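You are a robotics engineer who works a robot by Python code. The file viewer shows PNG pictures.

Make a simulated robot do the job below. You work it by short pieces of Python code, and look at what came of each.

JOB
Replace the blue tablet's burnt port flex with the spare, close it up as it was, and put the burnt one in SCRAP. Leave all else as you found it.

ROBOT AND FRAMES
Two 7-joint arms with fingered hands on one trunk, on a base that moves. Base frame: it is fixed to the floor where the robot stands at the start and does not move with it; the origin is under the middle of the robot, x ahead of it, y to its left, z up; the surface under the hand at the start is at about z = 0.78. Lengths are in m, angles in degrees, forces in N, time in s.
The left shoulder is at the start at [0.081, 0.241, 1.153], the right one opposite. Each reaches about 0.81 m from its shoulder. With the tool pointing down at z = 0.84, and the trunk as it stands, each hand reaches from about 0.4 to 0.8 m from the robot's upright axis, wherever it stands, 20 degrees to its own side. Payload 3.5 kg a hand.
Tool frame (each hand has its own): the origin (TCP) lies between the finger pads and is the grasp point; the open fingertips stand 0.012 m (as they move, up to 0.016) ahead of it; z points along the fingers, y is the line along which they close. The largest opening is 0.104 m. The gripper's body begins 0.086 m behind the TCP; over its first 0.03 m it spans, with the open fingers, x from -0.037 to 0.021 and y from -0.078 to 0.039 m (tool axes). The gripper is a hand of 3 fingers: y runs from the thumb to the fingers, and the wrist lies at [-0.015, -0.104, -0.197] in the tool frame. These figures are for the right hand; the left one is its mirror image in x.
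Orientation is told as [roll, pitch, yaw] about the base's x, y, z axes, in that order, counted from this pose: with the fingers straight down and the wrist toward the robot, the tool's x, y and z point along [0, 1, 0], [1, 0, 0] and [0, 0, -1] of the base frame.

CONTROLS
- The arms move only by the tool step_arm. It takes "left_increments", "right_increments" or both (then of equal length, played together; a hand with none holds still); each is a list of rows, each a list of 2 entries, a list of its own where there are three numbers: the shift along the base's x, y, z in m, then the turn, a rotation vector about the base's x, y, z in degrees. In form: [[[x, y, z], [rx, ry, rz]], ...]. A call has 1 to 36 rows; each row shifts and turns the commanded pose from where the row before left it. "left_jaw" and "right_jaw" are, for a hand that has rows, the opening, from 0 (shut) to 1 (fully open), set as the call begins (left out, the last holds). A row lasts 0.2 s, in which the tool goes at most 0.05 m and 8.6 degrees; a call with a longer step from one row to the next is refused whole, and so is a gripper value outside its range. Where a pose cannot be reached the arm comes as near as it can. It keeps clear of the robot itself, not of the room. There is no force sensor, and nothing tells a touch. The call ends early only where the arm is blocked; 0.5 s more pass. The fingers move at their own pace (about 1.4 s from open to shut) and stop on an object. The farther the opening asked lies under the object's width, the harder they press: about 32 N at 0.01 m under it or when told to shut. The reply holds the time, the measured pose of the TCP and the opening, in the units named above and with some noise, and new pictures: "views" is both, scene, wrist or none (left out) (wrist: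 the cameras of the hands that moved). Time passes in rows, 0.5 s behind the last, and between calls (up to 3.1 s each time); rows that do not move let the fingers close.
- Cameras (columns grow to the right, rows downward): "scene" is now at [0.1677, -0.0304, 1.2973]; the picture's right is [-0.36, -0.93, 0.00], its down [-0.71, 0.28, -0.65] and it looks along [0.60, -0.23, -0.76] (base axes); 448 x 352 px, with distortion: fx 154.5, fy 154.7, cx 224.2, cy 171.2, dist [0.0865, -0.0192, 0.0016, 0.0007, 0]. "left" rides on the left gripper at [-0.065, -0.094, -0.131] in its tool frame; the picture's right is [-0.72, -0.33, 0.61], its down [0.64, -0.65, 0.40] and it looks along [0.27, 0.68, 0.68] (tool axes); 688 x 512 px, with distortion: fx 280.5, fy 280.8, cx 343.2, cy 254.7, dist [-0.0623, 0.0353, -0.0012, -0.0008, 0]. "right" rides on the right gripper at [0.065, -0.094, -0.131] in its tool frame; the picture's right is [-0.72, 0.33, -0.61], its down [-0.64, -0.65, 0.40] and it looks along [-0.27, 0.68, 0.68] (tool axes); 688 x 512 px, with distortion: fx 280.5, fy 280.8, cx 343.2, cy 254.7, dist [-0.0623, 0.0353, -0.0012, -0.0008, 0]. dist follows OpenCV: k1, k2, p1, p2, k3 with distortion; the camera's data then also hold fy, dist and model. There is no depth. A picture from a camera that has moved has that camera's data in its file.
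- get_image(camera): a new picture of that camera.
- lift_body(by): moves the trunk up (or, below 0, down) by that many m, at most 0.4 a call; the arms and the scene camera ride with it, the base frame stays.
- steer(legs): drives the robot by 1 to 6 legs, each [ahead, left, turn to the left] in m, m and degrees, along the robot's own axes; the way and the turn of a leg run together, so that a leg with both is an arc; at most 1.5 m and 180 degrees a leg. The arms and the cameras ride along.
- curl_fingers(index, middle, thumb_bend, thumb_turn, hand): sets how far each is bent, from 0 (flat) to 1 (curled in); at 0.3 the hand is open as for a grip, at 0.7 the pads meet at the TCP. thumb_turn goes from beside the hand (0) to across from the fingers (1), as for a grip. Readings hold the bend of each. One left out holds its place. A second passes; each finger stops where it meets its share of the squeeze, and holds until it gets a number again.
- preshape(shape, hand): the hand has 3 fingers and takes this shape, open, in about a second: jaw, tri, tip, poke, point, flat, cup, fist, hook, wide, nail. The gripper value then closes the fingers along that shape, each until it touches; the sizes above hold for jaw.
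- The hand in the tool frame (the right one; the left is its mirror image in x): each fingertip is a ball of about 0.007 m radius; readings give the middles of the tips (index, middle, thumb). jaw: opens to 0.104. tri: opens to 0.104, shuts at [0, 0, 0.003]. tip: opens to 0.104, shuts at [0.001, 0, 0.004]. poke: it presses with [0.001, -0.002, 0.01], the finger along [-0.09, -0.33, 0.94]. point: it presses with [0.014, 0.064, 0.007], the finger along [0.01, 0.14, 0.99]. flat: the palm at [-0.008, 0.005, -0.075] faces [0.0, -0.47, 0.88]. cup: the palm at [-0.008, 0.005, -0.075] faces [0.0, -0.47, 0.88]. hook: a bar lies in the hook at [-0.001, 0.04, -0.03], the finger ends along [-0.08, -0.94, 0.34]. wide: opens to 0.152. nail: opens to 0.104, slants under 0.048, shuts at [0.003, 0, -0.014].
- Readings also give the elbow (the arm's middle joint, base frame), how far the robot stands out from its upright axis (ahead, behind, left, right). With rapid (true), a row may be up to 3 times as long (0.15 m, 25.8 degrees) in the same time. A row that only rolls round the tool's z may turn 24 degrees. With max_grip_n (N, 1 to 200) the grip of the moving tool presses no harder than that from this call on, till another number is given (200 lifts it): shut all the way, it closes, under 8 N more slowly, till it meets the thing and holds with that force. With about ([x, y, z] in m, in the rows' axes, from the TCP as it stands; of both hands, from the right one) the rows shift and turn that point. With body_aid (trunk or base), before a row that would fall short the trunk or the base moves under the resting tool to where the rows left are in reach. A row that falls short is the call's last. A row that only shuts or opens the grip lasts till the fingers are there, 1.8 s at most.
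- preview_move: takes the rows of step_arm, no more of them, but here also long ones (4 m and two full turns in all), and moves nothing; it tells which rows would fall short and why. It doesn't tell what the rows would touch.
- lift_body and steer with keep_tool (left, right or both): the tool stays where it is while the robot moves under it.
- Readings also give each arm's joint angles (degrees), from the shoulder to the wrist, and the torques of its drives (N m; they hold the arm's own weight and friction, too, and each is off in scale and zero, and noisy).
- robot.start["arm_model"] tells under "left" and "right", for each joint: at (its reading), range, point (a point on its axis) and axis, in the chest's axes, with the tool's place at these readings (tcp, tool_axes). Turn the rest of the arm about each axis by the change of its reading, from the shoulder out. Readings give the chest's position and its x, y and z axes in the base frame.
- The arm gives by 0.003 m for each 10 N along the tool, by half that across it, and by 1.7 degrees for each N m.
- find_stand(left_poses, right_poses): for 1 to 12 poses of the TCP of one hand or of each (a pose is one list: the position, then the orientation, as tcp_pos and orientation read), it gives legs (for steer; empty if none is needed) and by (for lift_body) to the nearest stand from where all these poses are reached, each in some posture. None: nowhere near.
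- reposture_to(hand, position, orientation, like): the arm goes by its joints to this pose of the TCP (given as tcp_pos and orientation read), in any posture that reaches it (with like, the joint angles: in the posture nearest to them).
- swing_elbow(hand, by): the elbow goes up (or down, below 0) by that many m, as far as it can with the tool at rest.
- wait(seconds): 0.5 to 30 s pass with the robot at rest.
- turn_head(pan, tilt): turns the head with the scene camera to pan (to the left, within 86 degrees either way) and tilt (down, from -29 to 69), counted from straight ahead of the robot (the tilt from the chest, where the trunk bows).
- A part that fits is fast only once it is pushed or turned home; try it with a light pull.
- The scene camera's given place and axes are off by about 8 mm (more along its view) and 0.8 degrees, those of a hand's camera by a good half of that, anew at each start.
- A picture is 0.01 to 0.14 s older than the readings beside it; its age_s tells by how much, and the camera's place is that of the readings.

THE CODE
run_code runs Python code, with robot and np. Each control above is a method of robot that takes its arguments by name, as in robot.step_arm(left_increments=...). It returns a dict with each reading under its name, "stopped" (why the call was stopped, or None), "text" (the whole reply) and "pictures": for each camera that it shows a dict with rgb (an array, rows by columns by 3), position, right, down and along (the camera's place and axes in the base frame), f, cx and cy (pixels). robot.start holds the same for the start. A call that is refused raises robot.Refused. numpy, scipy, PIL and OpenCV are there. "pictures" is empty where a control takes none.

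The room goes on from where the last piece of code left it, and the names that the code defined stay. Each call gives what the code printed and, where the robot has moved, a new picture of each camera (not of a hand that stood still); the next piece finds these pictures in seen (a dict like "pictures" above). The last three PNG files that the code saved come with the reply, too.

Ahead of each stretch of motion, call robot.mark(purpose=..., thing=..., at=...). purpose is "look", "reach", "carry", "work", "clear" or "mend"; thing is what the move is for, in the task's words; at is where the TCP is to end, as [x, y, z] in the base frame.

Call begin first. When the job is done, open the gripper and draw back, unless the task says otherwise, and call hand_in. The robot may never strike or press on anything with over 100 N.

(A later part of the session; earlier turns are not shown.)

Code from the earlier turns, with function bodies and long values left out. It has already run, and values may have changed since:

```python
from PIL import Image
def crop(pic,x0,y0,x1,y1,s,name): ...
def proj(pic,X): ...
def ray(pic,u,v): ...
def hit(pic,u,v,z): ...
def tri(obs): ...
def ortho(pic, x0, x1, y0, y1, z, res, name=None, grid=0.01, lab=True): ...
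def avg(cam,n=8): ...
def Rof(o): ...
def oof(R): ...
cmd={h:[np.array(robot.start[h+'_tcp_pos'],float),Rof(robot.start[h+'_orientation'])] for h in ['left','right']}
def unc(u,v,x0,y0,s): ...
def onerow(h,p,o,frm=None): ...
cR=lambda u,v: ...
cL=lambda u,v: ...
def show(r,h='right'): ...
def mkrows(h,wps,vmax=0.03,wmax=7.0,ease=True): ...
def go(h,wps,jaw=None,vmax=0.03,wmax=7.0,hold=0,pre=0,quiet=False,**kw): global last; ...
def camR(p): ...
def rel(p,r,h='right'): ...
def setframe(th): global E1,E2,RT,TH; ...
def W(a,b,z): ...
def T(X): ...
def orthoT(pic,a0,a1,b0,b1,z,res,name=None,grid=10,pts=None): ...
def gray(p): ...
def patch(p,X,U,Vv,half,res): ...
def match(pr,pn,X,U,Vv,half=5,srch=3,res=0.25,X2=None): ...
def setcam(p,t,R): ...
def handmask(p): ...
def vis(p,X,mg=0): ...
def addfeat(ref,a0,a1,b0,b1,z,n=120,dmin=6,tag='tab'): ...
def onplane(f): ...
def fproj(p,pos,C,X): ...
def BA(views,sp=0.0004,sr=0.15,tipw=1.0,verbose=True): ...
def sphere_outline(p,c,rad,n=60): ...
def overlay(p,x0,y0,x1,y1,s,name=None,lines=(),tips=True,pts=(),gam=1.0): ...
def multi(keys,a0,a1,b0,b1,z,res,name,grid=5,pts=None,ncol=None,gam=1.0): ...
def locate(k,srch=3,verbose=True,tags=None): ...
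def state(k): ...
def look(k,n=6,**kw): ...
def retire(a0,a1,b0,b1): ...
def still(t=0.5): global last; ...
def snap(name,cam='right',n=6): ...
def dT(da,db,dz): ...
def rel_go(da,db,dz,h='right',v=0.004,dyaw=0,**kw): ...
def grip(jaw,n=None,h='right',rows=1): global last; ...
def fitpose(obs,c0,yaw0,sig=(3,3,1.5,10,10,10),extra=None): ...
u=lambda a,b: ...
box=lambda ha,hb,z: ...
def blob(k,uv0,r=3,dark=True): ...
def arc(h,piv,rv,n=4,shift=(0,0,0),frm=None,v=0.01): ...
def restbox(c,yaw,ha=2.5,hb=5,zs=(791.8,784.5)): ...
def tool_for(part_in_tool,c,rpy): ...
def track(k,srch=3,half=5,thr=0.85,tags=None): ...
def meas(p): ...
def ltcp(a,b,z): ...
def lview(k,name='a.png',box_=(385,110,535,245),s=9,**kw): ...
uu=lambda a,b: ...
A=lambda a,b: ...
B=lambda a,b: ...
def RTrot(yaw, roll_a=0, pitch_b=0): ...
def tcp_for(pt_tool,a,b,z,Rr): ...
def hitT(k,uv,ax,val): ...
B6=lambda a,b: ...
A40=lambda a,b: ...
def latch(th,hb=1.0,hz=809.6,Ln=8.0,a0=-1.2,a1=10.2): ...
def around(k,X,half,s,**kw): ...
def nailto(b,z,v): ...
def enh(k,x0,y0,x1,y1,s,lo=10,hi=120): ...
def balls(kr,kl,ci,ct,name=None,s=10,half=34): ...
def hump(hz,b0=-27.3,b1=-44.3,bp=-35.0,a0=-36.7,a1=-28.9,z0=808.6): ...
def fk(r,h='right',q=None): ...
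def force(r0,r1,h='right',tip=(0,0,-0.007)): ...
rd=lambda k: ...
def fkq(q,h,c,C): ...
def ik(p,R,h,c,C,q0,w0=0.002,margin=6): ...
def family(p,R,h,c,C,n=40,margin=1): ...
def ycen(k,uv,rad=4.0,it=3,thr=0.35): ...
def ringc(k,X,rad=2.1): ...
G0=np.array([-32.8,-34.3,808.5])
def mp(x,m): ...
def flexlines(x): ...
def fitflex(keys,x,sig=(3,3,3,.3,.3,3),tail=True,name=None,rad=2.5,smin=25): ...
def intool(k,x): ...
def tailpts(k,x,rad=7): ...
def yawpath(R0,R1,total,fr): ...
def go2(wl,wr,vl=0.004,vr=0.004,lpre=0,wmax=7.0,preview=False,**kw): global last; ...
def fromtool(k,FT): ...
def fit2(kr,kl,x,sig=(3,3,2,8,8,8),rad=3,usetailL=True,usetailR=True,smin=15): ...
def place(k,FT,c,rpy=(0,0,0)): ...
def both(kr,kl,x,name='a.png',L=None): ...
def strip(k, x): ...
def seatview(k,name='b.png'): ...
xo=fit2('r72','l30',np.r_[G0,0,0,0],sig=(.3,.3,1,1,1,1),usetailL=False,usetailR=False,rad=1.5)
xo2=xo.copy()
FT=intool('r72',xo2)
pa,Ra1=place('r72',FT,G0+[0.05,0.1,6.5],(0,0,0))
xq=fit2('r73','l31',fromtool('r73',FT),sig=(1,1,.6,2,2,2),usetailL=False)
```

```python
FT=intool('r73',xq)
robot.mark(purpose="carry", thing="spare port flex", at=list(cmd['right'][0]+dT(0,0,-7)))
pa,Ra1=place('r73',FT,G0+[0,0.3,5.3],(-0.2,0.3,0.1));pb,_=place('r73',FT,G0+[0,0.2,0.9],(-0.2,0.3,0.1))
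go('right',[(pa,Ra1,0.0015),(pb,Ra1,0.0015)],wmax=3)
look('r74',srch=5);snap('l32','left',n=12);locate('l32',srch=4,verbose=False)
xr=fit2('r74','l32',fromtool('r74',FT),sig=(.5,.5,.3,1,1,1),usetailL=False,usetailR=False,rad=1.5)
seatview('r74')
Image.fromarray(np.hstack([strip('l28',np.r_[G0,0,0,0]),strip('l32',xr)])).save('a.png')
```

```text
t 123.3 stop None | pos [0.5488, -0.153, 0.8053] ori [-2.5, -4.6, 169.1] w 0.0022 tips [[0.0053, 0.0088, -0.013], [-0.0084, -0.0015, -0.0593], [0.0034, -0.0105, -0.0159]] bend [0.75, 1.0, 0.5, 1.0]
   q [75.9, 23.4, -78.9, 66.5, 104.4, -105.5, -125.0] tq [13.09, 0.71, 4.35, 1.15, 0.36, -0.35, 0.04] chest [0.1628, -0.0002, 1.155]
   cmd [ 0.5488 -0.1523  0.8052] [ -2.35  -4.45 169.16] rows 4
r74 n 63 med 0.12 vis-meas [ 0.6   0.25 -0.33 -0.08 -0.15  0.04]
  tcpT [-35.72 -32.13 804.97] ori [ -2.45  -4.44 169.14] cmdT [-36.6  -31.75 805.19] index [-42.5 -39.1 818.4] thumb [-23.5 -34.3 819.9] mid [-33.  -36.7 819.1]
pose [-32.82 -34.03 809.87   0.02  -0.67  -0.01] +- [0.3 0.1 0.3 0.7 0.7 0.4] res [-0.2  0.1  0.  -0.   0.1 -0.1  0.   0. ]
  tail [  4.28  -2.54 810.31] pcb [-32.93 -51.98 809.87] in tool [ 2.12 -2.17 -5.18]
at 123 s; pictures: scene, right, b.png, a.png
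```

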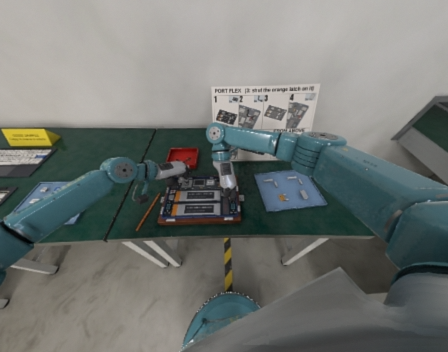

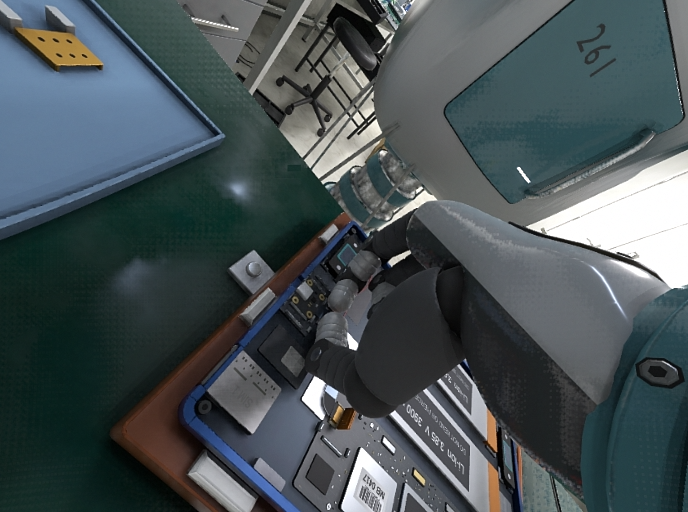

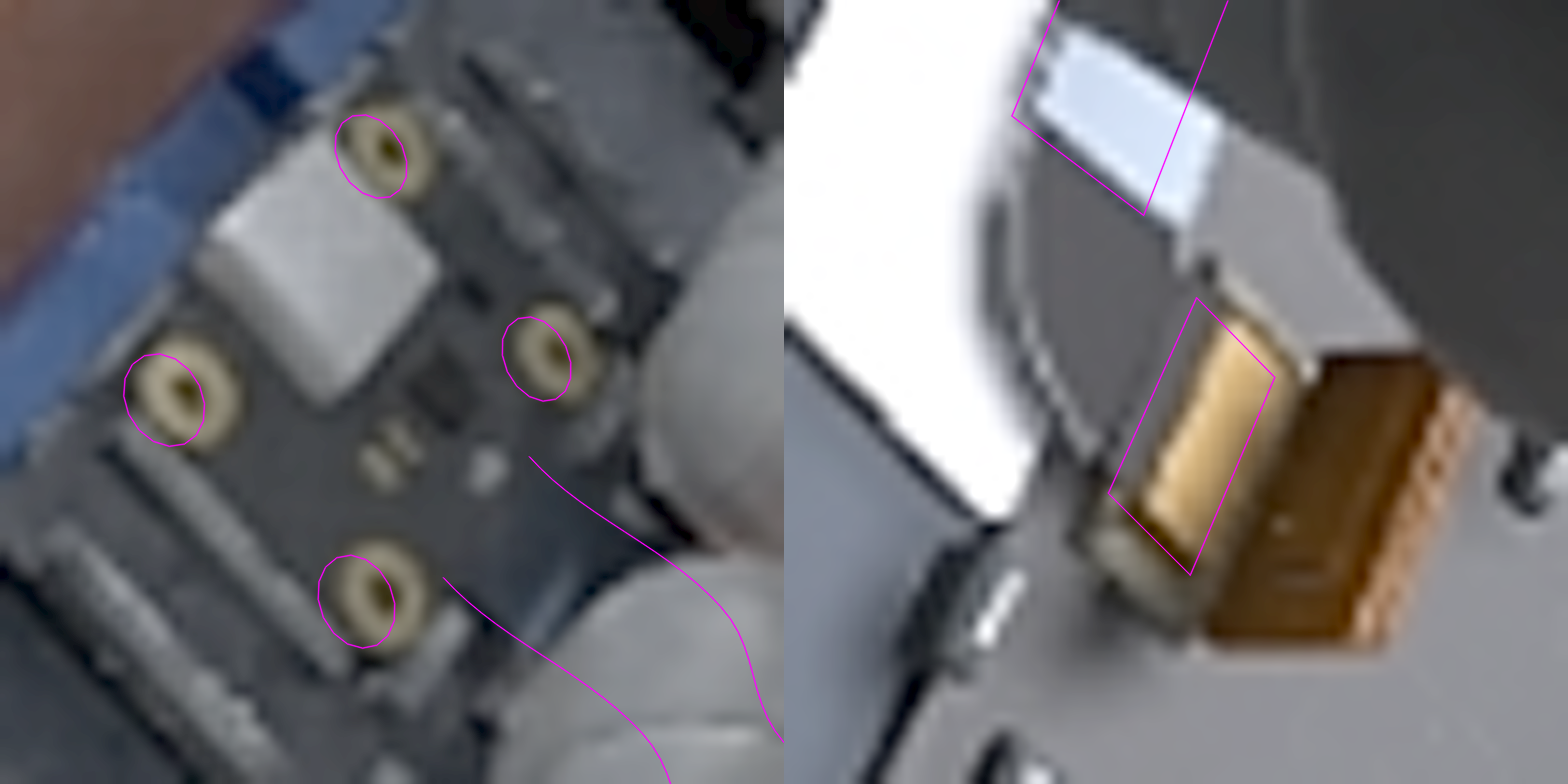

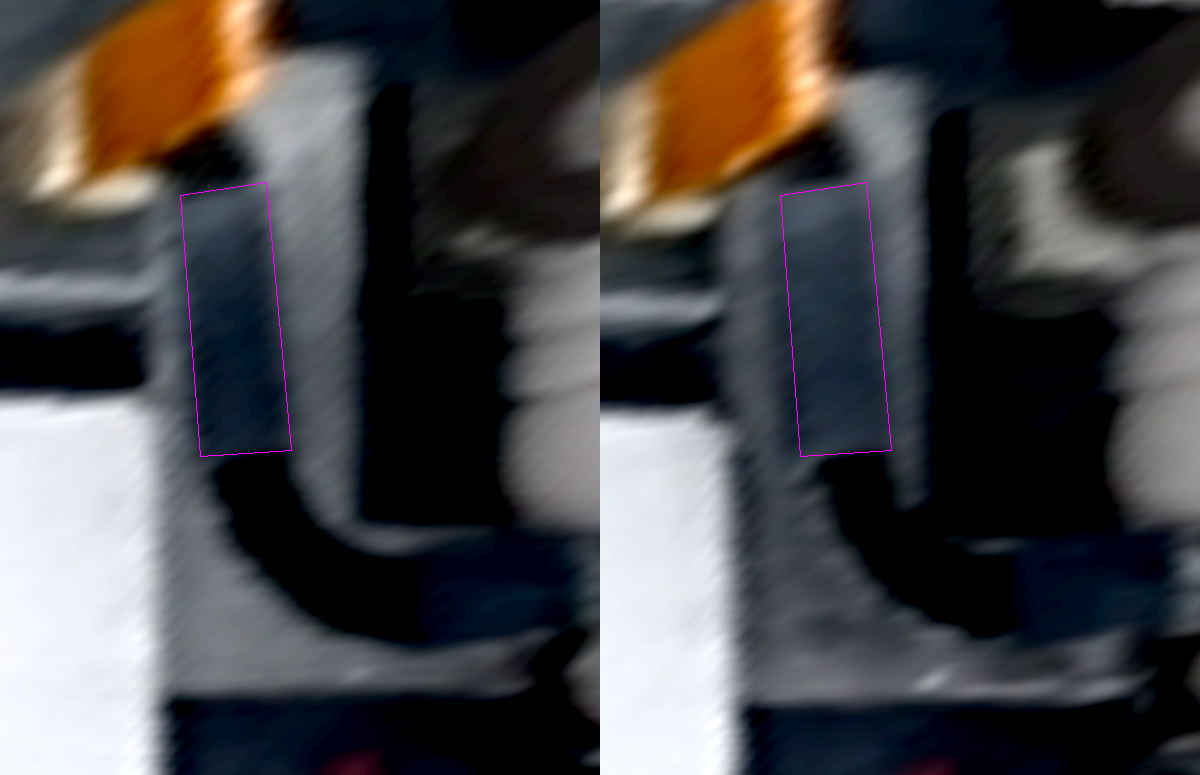

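```python
p_=cmd['right'][0].copy();R_=cmd['right'][1]
robot.mark(purpose="work", thing="spare port flex", at=list(p_+dT(0,-0.25,-7.3)))
go('right',[(p_+dT(0,-0.25,-1.5),R_,0.0008),(p_+dT(0,-0.25,-7.3),R_,0.002)])
look('r75',srch=5)
xs_=fit2('r75','l32',np.r_[G0,0,0,0],sig=(.5,.5,.5,1,1,1),usetailL=False,usetailR=False,rad=1.5)
print(force(rd('r74'),rd('r75')))
seatview('r75')
```

```text
t 124.6 stop None | pos [0.549, -0.1524, 0.8029] ori [-2.5, -4.6, 169.1] w 0.0041 tips [[0.0056, 0.0085, -0.0135], [-0.0084, -0.0015, -0.0593], [0.0031, -0.0096, -0.0153]] bend [0.75, 1.0, 0.5, 1.0]
   q [76.9, 23.4, -81.0, 66.2, 105.7, -104.4, -125.5] tq [9.53, 0.35, 2.23, 0.39, -0.3, 0.64, -0.11] chest [0.1617, 0.0001, 1.1557]
   cmd [ 0.5487 -0.1525  0.7979] [ -2.35  -4.45 169.16] rows 5
r75 n 63 med 0.11 vis-meas [ 0.44 -0.26 -0.24 -0.06 -0.08  0.09]
  tcpT [-35.89 -32.   802.66] ori [ -2.46  -4.51 169.19] cmdT [-36.6  -32.   797.89] index [-42.2 -39.3 816.5] thumb [-24.7 -34.  817. ] mid [-33.5 -36.6 816.8]
pose [-32.88 -34.   808.58  -0.12  -0.31   0.34] +- [0.3 0.1 0.4 0.7 0.6 0.4] res [-0.   0.1 -0.1 -0.1  0.  -0.   0.   0. ]
  tail [  4.04  -2.28 808.71] pcb [-32.87 -51.95 808.62] in tool [ 2.19 -2.18 -6.21]
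(array([ 0.5, -1.6, 10.2]), array([ 0.17,  0.06, -0.15, -0.27,  0.03,  0.  , -0.01]))
at 125 s; pictures: scene, b.png
```

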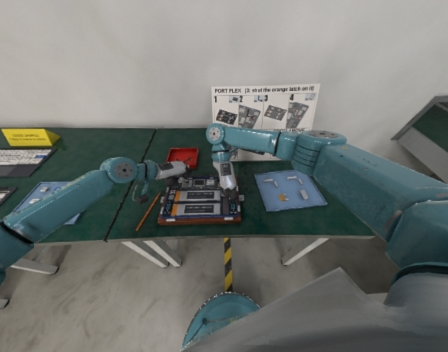

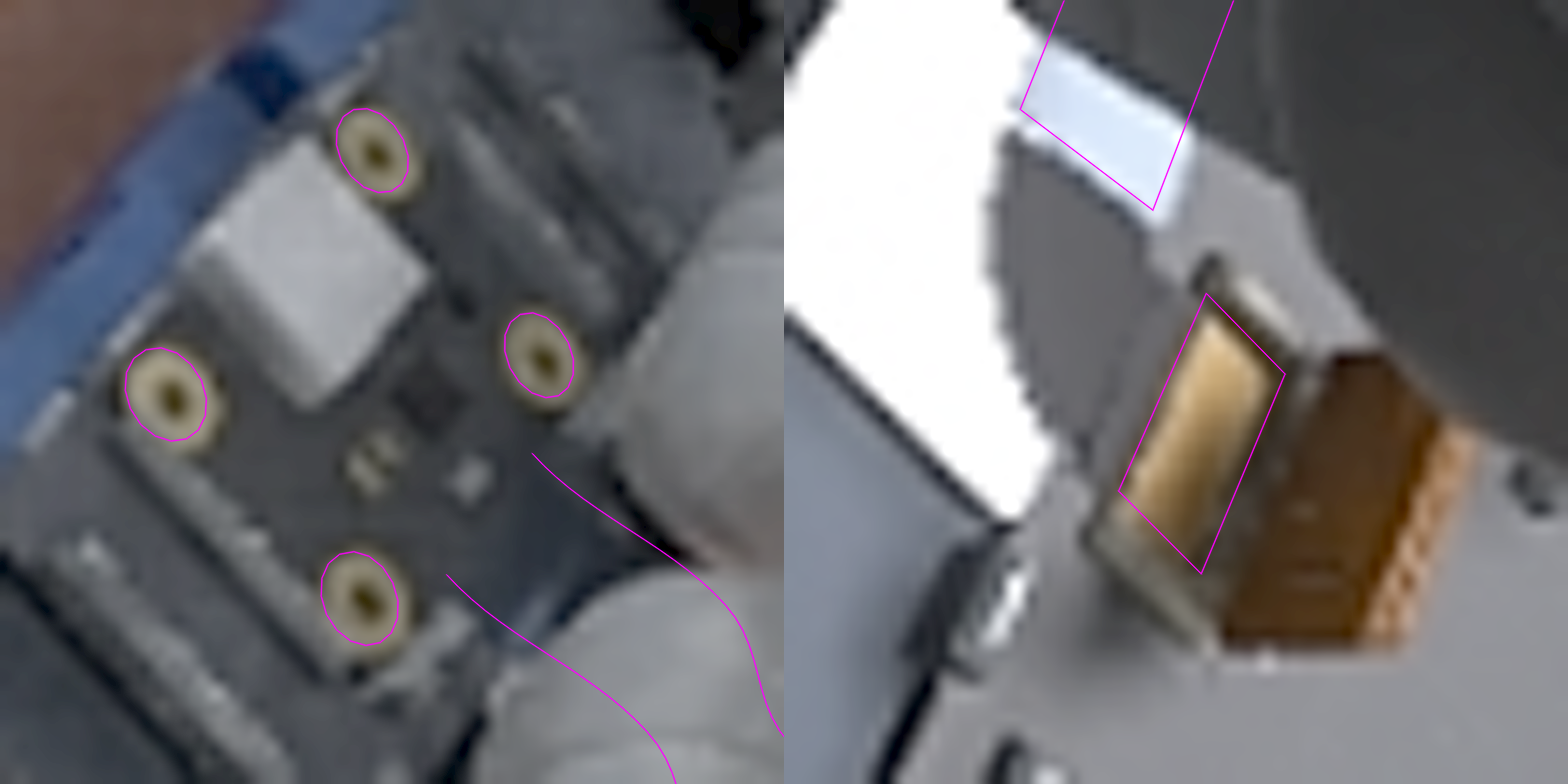

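```python
robot.mark(purpose="work", thing="spare port flex", at=list(cmd['right'][0]+dT(0,0,6.9)))
go('right',[(cmd['right'][0]+dT(0,0,5.7),R_,0.003),(cmd['right'][0]+dT(0,0,6.9),R_,0.0012)])
look('r76',srch=5);snap('l33','left',n=12);locate('l33',srch=4,verbose=False)
xt=fit2('r76','l33',np.r_[xs_[:3],0,0,0],sig=(.15,.15,1,1,1,1),usetailL=False,usetailR=False,rad=1.5)
print(force(rd('r73'),rd('r76')))
seatview('r76')
Image.fromarray(np.hstack([strip('l28',np.r_[G0,0,0,0]),strip('l33',np.r_[G0,0,0,0])])).save('a.png')
```

```text
t 125.4 stop None | pos [0.5497, -0.1522, 0.8036] ori [-2.5, -4.6, 169.2] w 0.0024 tips [[0.0048, 0.007, -0.0128], [-0.0084, -0.0015, -0.0593], [0.0036, -0.0112, -0.016]] bend [0.75, 1.0, 0.5, 1.0]
   q [76.9, 23.6, -80.9, 66.7, 105.8, -104.5, -125.1] tq [13.65, 1.47, 4.54, 1.31, 0.45, -0.41, 0.07] chest [0.1628, 0.0001, 1.1555]
   cmd [ 0.5487 -0.1525  0.8048] [ -2.35  -4.45 169.16] rows 3
r76 n 62 med 0.13 vis-meas [-0.42 -0.68  0.21 -0.1  -0.02  0.04]
  tcpT [-36.16 -32.   803.81] ori [ -2.41  -4.56 169.23] cmdT [-36.6  -32.   804.79] index [-41.2 -38.2 816.9] thumb [-23.2 -34.2 818.7] mid [-32.2 -36.2 817.8]
pose [-32.88 -33.99 808.84   0.08   0.11  -0.13] +- [0.1 0.1 0.3 0.8 0.6 0.4] res [-0.   0.   0.1 -0.   0.   0.1 -0.1 -0.1]
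  tail [  4.29  -2.58 808.8 ] pcb [-33.03 -51.94 808.81] in tool [ 2.28 -2.5  -5.35]
(array([-0.4, -0.2,  0. ]), array([-0.52,  0.81,  0.29,  0.32,  0.03,  0.06,  0.04]))
at 125 s; pictures: scene, b.png, a.png
```

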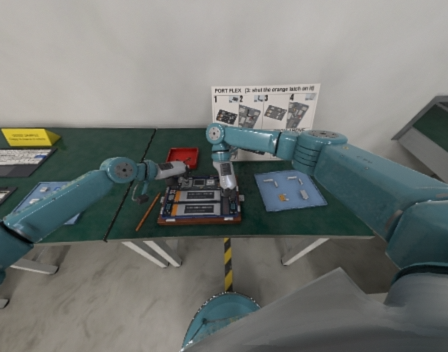

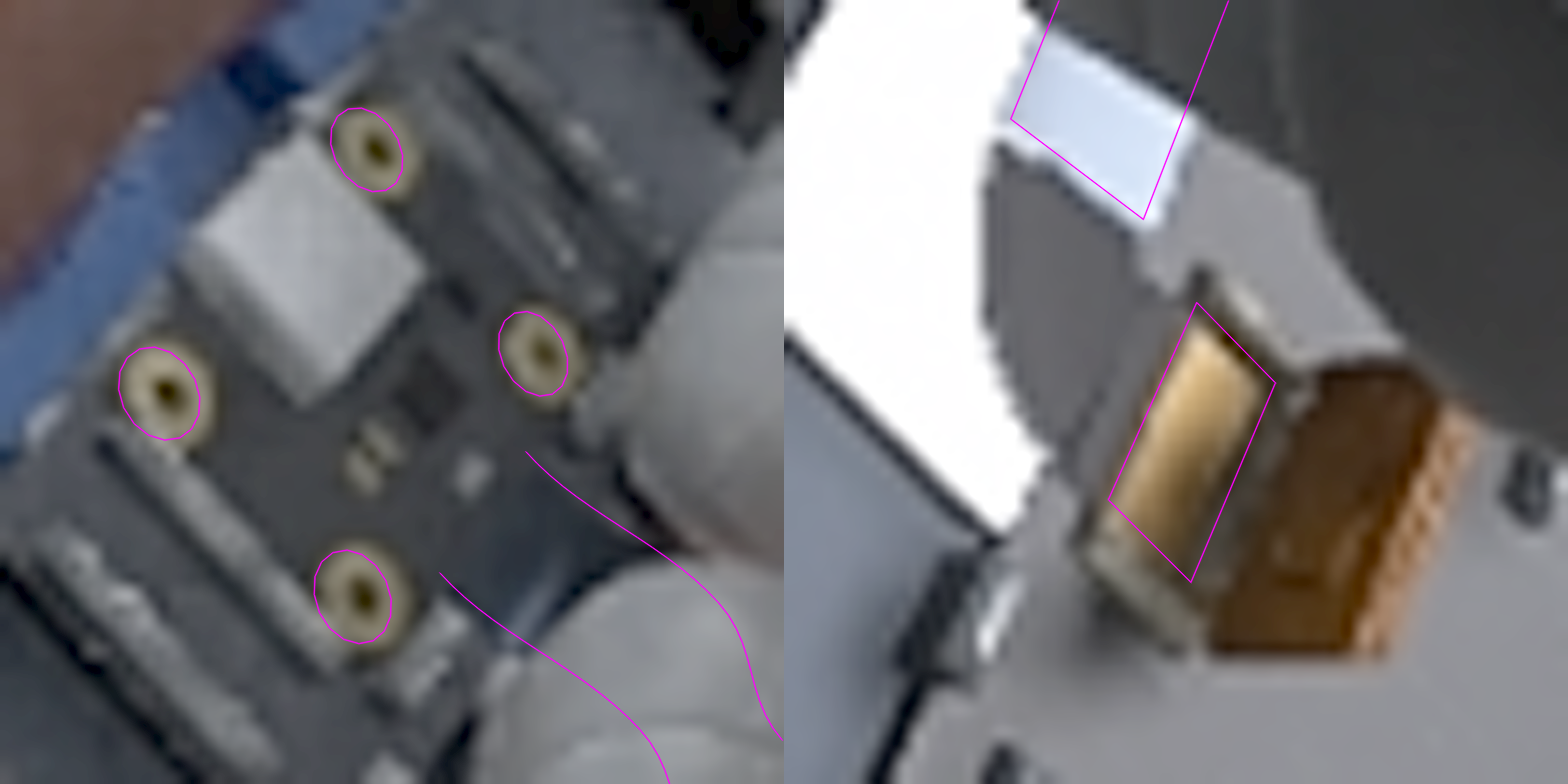

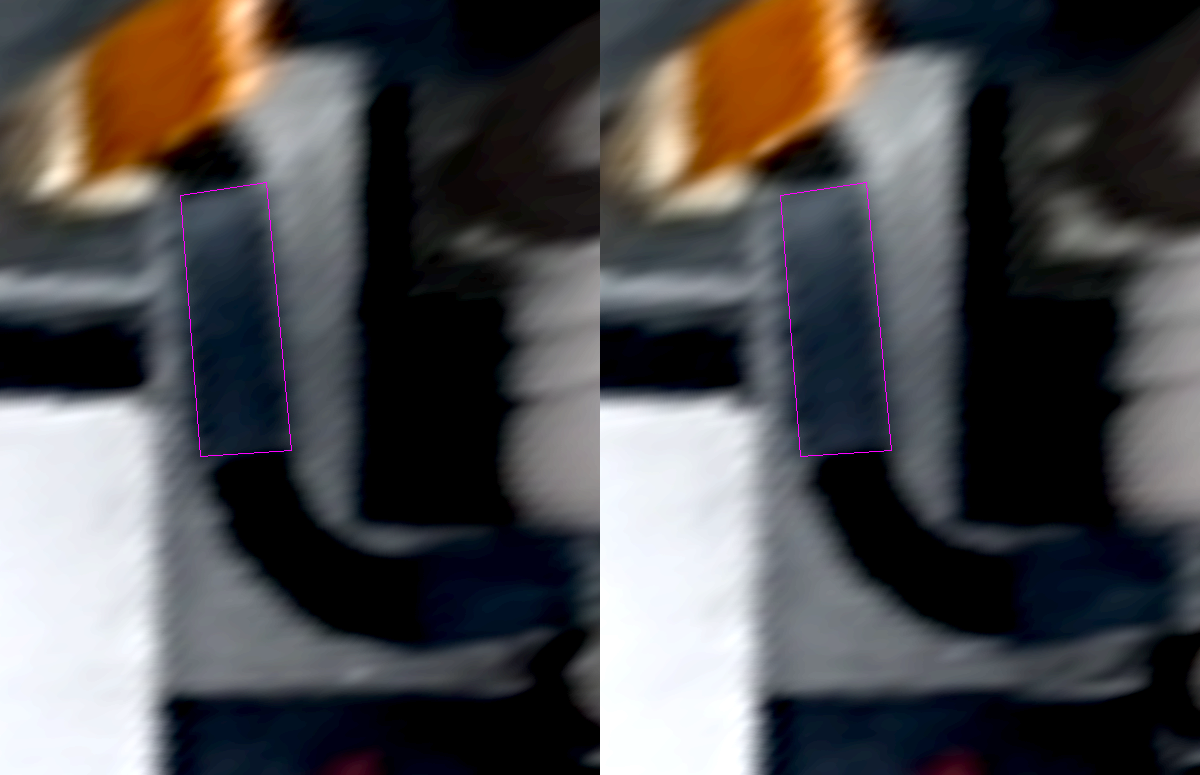

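```python
robot.mark(purpose="clear", thing="spare port flex", at=list(cmd['right'][0]+dT(0,0,-1.5)))
rel_go(0,-0.1,-1.6,v=0.0016)
grip(0.09)
look('r77',srch=5);snap('l34','left',n=12);locate('l34',srch=4,verbose=False)
xu=fit2('r77','l34',np.r_[G0,0,0,0],sig=(1,1,.3,1,1,1),usetailL=False,usetailR=False,rad=2)
print(force(rd('r74'),rd('r77')))
seatview('r77')
Image.fromarray(np.hstack([strip('l15',np.r_[G0,0,0,0]),strip('l34',np.r_[G0,0,0,0])])).save('a.png')
```

```text
t 126.1 stop None | pos [0.5498, -0.1523, 0.8033] ori [-2.5, -4.6, 169.2] w 0.0022 tips [[0.0048, 0.007, -0.0128], [-0.0084, -0.0015, -0.0593], [0.0031, -0.0101, -0.0153]] bend [0.75, 1.0, 0.5, 1.0]
   q [76.9, 23.6, -80.9, 66.6, 105.8, -104.4, -125.3] tq [12.61, 0.67, 4.02, 0.72, 0.24, -0.32, -0.01] chest [0.1626, 0.0001, 1.1557]
   cmd [ 0.5486 -0.1526  0.8032] [ -2.35  -4.45 169.16] rows 2
t 127.2 stop None | pos [0.549, -0.1536, 0.8042] ori [-2.5, -4.6, 169.2] w 0.009 tips [[0.0049, 0.0117, -0.0127], [-0.0092, -0.0024, -0.0579], [0.0031, -0.0129, -0.0152]] bend [0.74, 1.0, 0.5, 1.0]
   q [76.8, 23.6, -80.9, 66.5, 105.7, -104.4, -125.3] tq [13.22, 1.12, 4.38, 1.3, 0.42, -0.47, 0.07] chest [0.1628, 0.0001, 1.1556]
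r77 n 66 med 0.13 vis-meas [-0.16  0.88 -1.61 -0.05 -0.07  0.  ]
  tcpT [-36.08 -31.99 802.59] ori [ -2.46  -4.53 169.2 ] cmdT [-36.6  -32.1  803.19] index [-45.8 -39.1 816. ] thumb [-21.6 -33.4 816.6] mid [-33.7 -36.3 816.3]
pose [-33.14 -33.98 808.54  -0.02  -0.15  -0.15] +- [0.3 0.1 0.3 0.7 0.6 0.4] res [-0.   0.   0.   0.  -0.  -0.1  0.   0. ]
  tail [  4.05  -2.57 808.63] pcb [-33.29 -51.92 808.55] in tool [ 2.16 -2.11 -6.23]
(array([ 0.2,  0.4, -0.7]), array([-0.01,  0.3 , -0.01,  0.12,  0.01,  0.02,  0.01]))
at 127 s; pictures: scene, right, b.png, a.png
```

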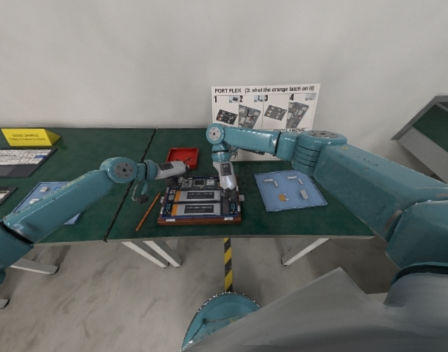

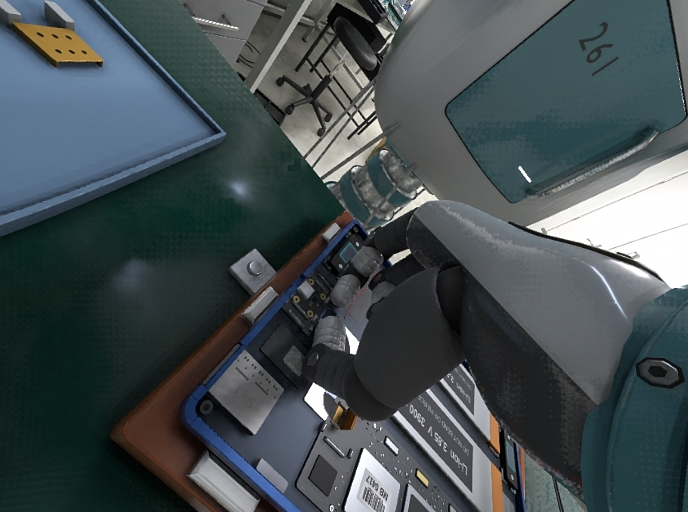

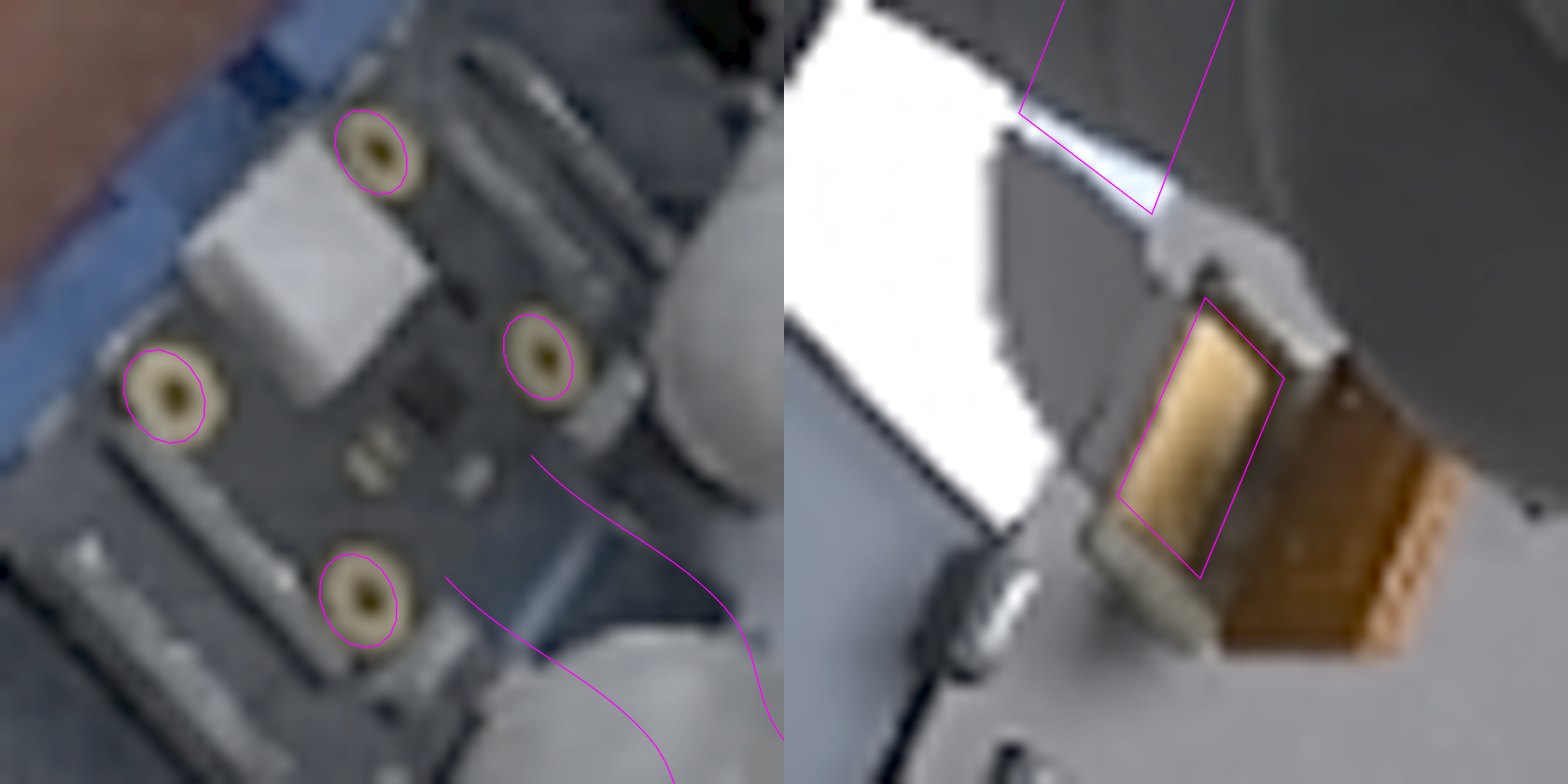

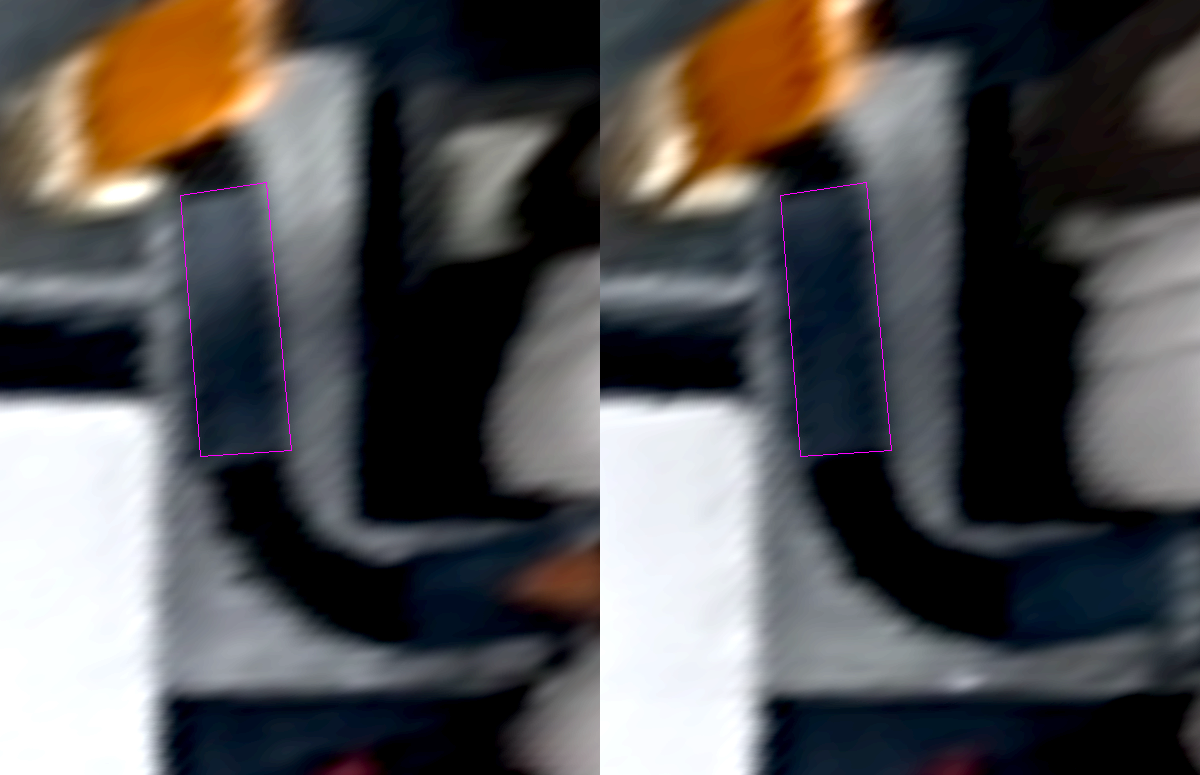

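```python
Rp=Rof([0,-2,160])
robot.mark(purpose="work", thing="spare port flex", at=list(W(-34,-52.3,799)))
go('right',[(W(-36.4,-32.5,807),cmd['right'][1],0.004),(W(-35.5,-38,811),Rof([-1.2,-3.3,165]),0.006)])
go('right',[(W(-34,-52.3,808.5),Rp,0.006),(W(-34,-52.3,804),Rp,0.003),(W(-34,-52.3,799),Rp,0.0025)],jaw=0.0,max_grip_n=5)
look('r78',srch=5);snap('l35','left',n=12);locate('l35',srch=4,verbose=False)
print(force(rd('r77'),rd('r78')))
both('r78','l35',np.r_[G0,0,0,0])
```

```text
t 128.2 stop None | pos [0.5475, -0.1587, 0.8117] ori [-1.4, -3.3, 165.3] w 0.0091 tips [[0.0035, 0.012, -0.0132], [-0.0089, -0.0041, -0.0479], [0.003, -0.0118, -0.0152]] bend [0.74, 0.94, 0.5, 1.0]
   q [77.0, 26.1, -80.0, 70.4, 106.0, -103.2, -120.1] tq [13.61, 1.64, 4.39, 1.4, 0.36, -0.32, 0.08] chest [0.1626, -0.0001, 1.1557]
   cmd [ 0.5476 -0.1586  0.811 ] [ -1.2  -3.3 165. ] rows 3
t 129.8 stop None | pos [0.5433, -0.1719, 0.8033] ori [-0.4, -2.2, 159.9] w 0.0001 tips [[0.0036, 0.0029, -0.0146], [-0.0079, -0.0047, -0.0525], [0.0024, -0.0067, -0.0156]] bend [0.77, 0.97, 0.5, 1.0]
   q [75.4, 29.7, -79.2, 73.4, 105.4, -100.2, -116.3] tq [10.03, 1.8, 2.73, 0.56, -0.57, 0.62, -0.09] chest [0.1602, -0.0009, 1.1562]
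   cmd [ 0.5442 -0.1725  0.799 ] [  0.  -2. 160.] rows 6
r78 n 61 med 0.19 vis-meas [ 1.32 -0.31  0.04 -0.07  0.02  0.07]
  tcpT [-33.71 -52.32 803.34] ori [ -0.33  -2.2  159.97] cmdT [-34.  -52.3 799. ] index [-36. -56. 818.] thumb [-26.4 -54.8 818.7] mid [-31.2 -55.4 818.3]
(array([-1.7, -1.8, 10. ]), array([-0.31,  0.78,  0.11,  0.17,  0.04,  0.04,  0.01]))
at 130 s; pictures: scene, right, a.png
```

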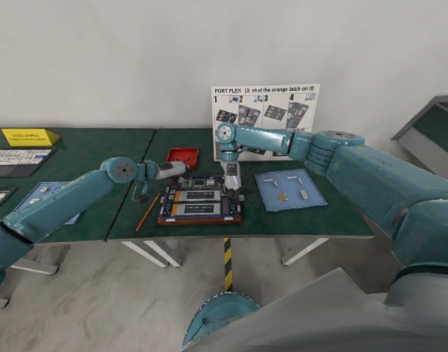

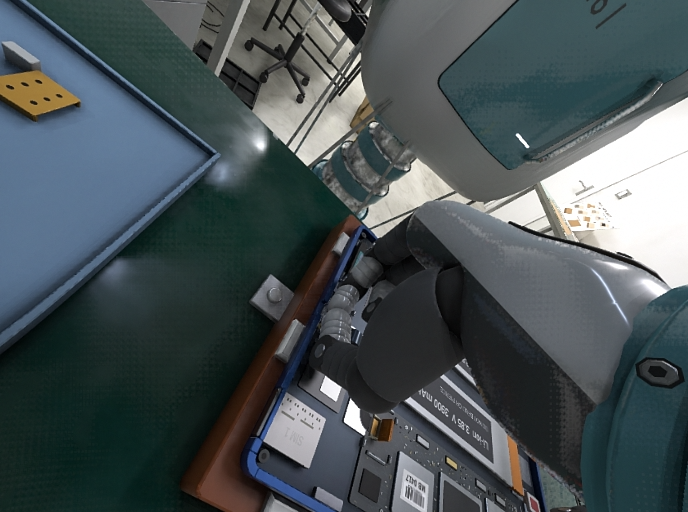

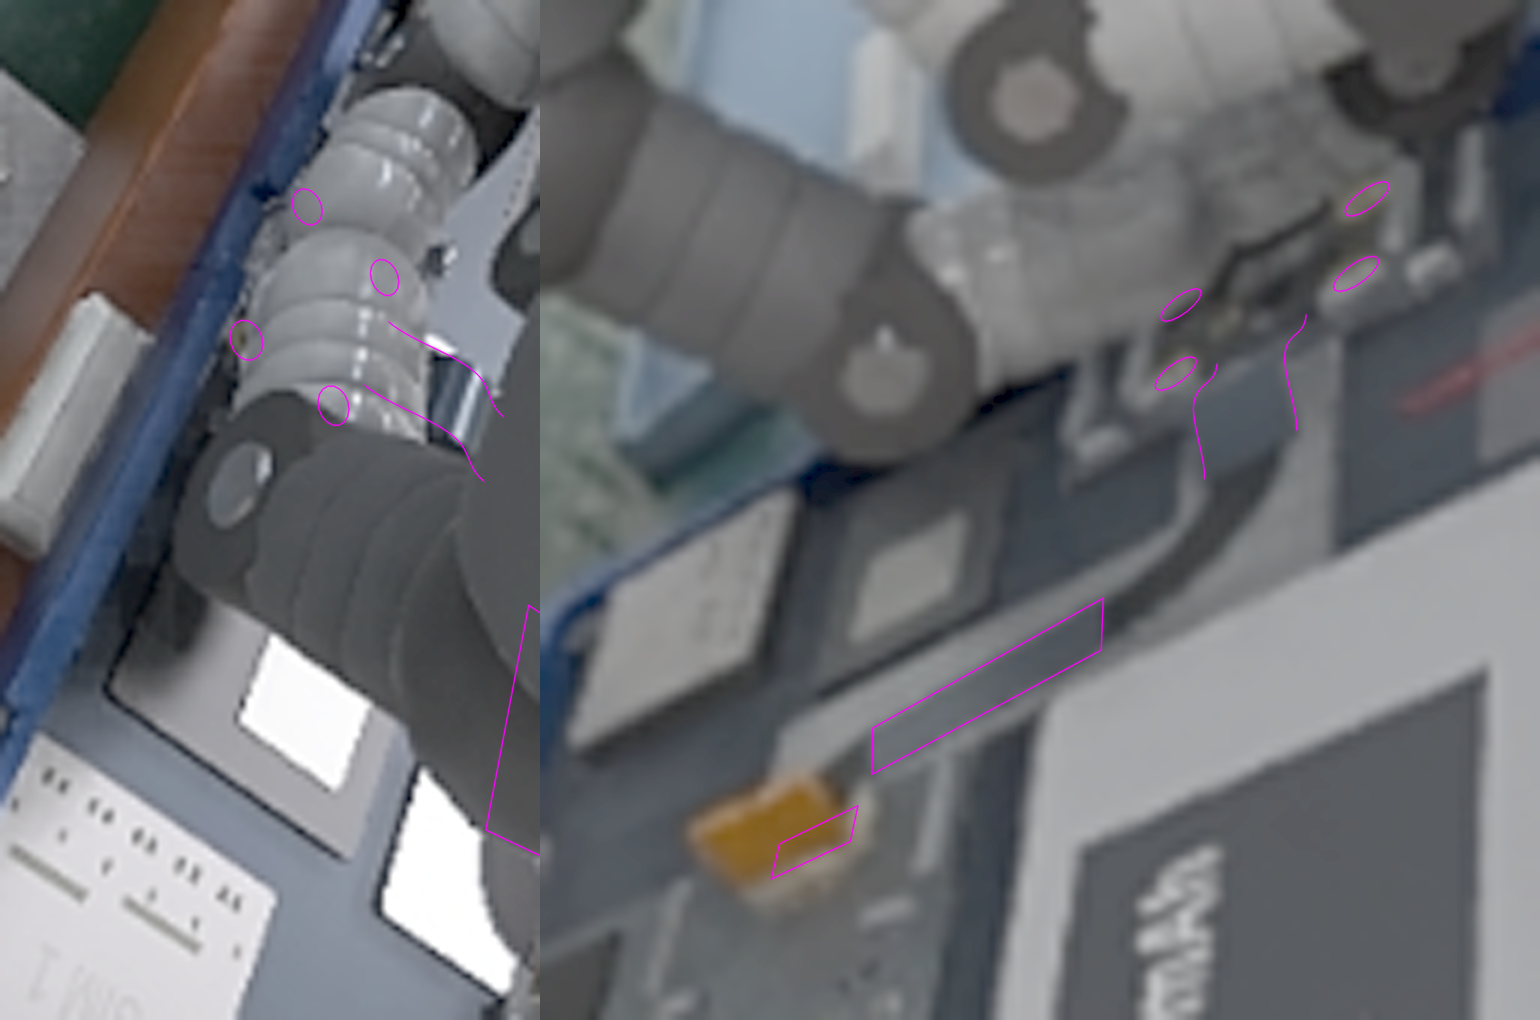

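```python
robot.mark(purpose="reach", thing="orange latch", at=list(W(2,15,808)))
w=[(W(-33,-50,809),Rp,0.008),(W(-14,-16,817),Rp,0.02),(W(1,11,816),Rp,0.016),(W(2,15,808),Rp,0.005)]
sw=[(W(2,6,807.6),Rp,0.003),(W(2,2.6,805.5),Rp,0.002),(W(2,0,803.2),Rp,0.002),(W(2,-0.3,800.7),Rp,0.0013)]
rows,_,_=mkrows('right',w+sw);print(robot.preview_move(right_increments=rows)['text'])
go('right',w)
look('r79',srch=5);snap('l36','left',n=12);locate('l36',srch=4,verbose=False)
def latchview(kr,kl,th,name='a.png'):
    a=around(kr,W(4.5,0,812),45,9,gam=0.65,lines=[latch(th)])
    b=around(kl,W(4.5,0,816),27,15,gam=0.55,lines=[latch(th)])
    Image.fromarray(np.hstack([a,b])).save(name)
latchview('r79','l36',90)
```

```text
every row is in reach
right fingertips at the last pose, as now bent (base frame): [[0.592, -0.14, 0.816], [0.604, -0.131, 0.854], [0.602, -0.141, 0.817]]
t 131.8 stop None | pos [0.6016, -0.1226, 0.8074] ori [-0.4, -2.2, 160.0] w 0.0001 tips [[0.0045, 0.0035, -0.0142], [-0.0076, -0.0029, -0.0568], [0.0034, -0.0062, -0.0152]] bend [0.76, 0.99, 0.5, 1.0]
   q [79.8, 11.6, -78.9, 44.9, 102.9, -104.4, -125.6] tq [14.77, -0.05, 3.42, 0.93, 0.32, -0.41, 0.01] chest [0.1626, -0.0007, 1.1556]
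   cmd [ 0.601  -0.1216  0.808 ] [  0.  -2. 160.] rows 8
r79 n 26 med 0.37 vis-meas [ 0.    0.19  0.05 -0.02 -0.04  0.04]
  tcpT [  2.9   14.44 807.45] ori [ -0.39  -2.15 160.04] cmdT [  2.  15. 808.] index [ -0.1   9.8 821.7] thumb [  9.7  10.9 822.4] mid [  4.8  10.4 822.1]
at 132 s; pictures: scene, right, a.png
```

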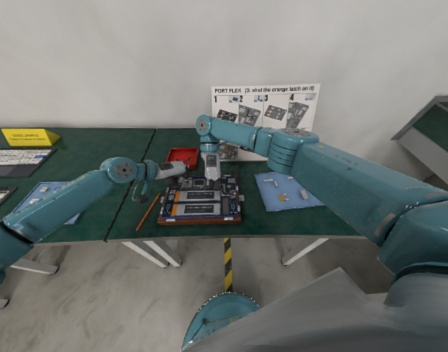

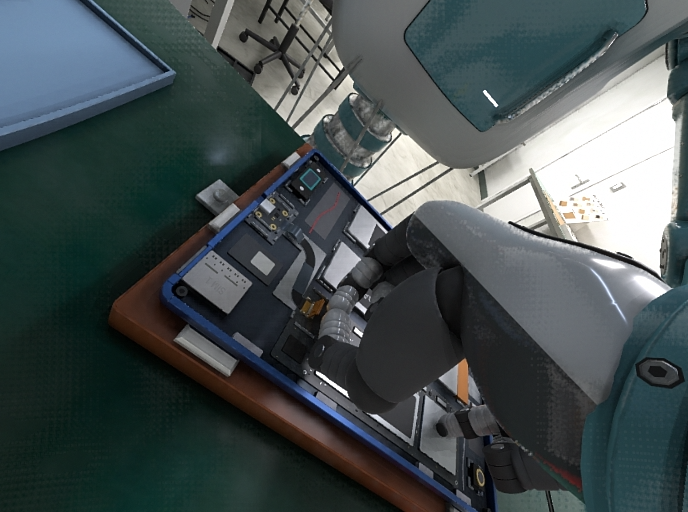

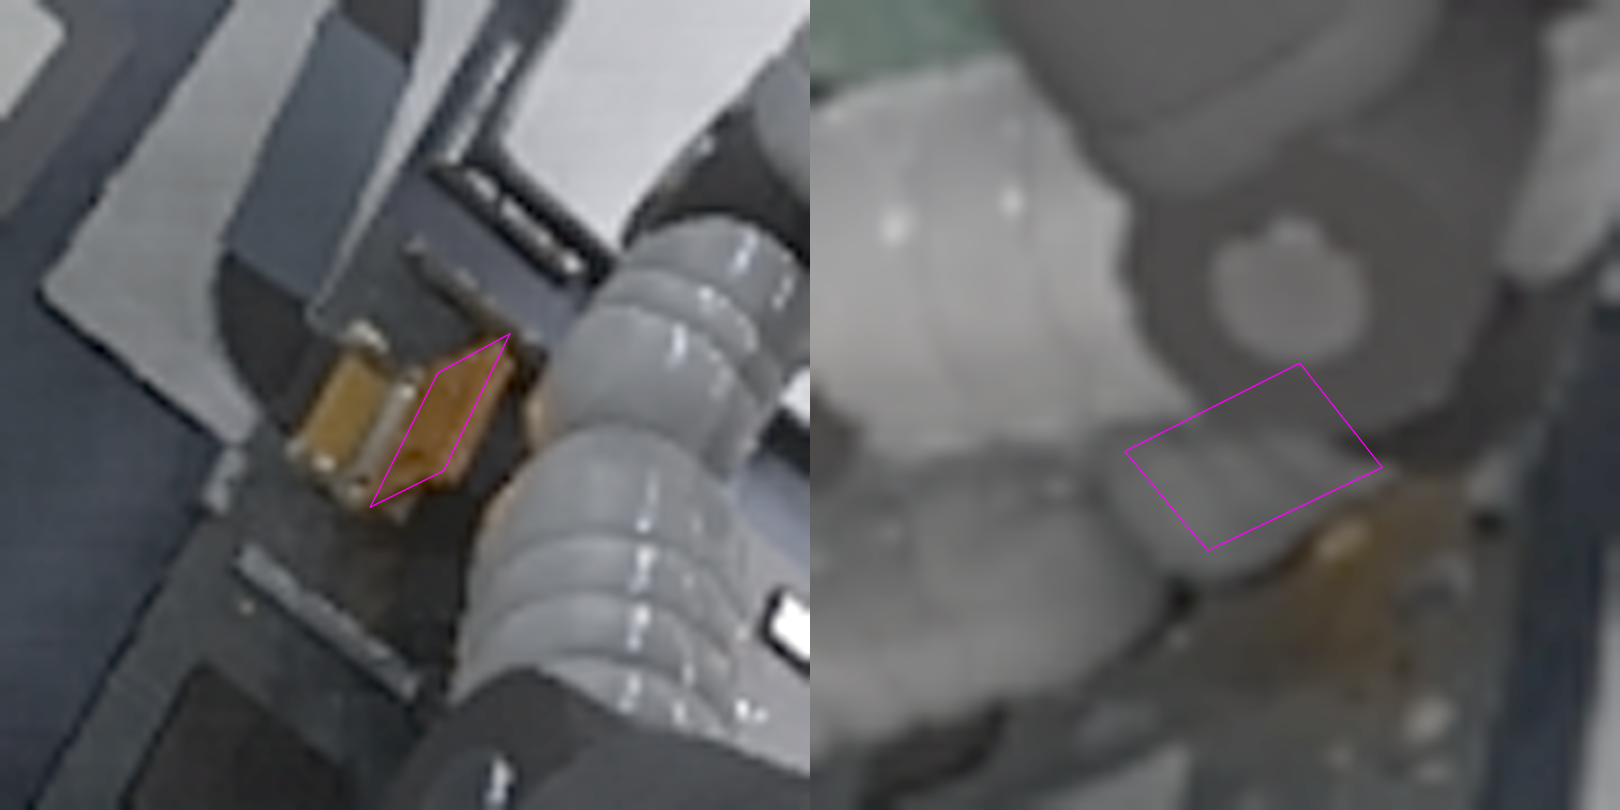

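```python
robot.mark(purpose="work", thing="orange latch", at=list(W(1.8,1.3,801)))
sw=[(W(1.8,7.7,807.8),Rp,0.003),(W(1.8,4.2,805.9),Rp,0.002),(W(1.8,1.7,803.6),Rp,0.0017),(W(1.8,1.3,801),Rp,0.0013)]
go('right',sw)
look('r80',srch=5);snap('l37','left',n=12);locate('l37',srch=4,verbose=False)
print(force(rd('r79'),rd('r80')))
latchview('r80','l37',0)
```

```text
t 134.0 stop None | pos [0.597, -0.1327, 0.8041] ori [-0.5, -2.2, 160.0] w 0.0001 tips [[0.0048, 0.0024, -0.0139], [-0.0088, -0.0032, -0.0547], [0.0034, -0.0062, -0.0152]] bend [0.77, 0.98, 0.5, 1.0]
   q [78.9, 14.1, -78.6, 48.0, 102.6, -104.1, -125.3] tq [12.33, 1.98, 2.33, 0.21, -0.37, -0.76, 0.13] chest [0.1624, -0.0002, 1.1557]
   cmd [ 0.5961 -0.1344  0.801 ] [  0.  -2. 160.] rows 9
r80 n 26 med 0.29 vis-meas [ 0.67 -0.15 -0.84 -0.19 -0.12  0.08]
  tcpT [  2.7    3.04 803.26] ori [ -0.36  -2.02 160.07] cmdT [  1.8   1.3 801. ] index [  0.8  -1.9 817.2] thumb [  9.4  -0.4 818.2] mid [  5.1  -1.2 817.7]
(array([0.2, 3.5, 3.6]), array([-0.45,  0.38,  0.33,  0.05,  0.02,  0.03,  0.04]))
at 134 s; pictures: scene, right, a.png
```

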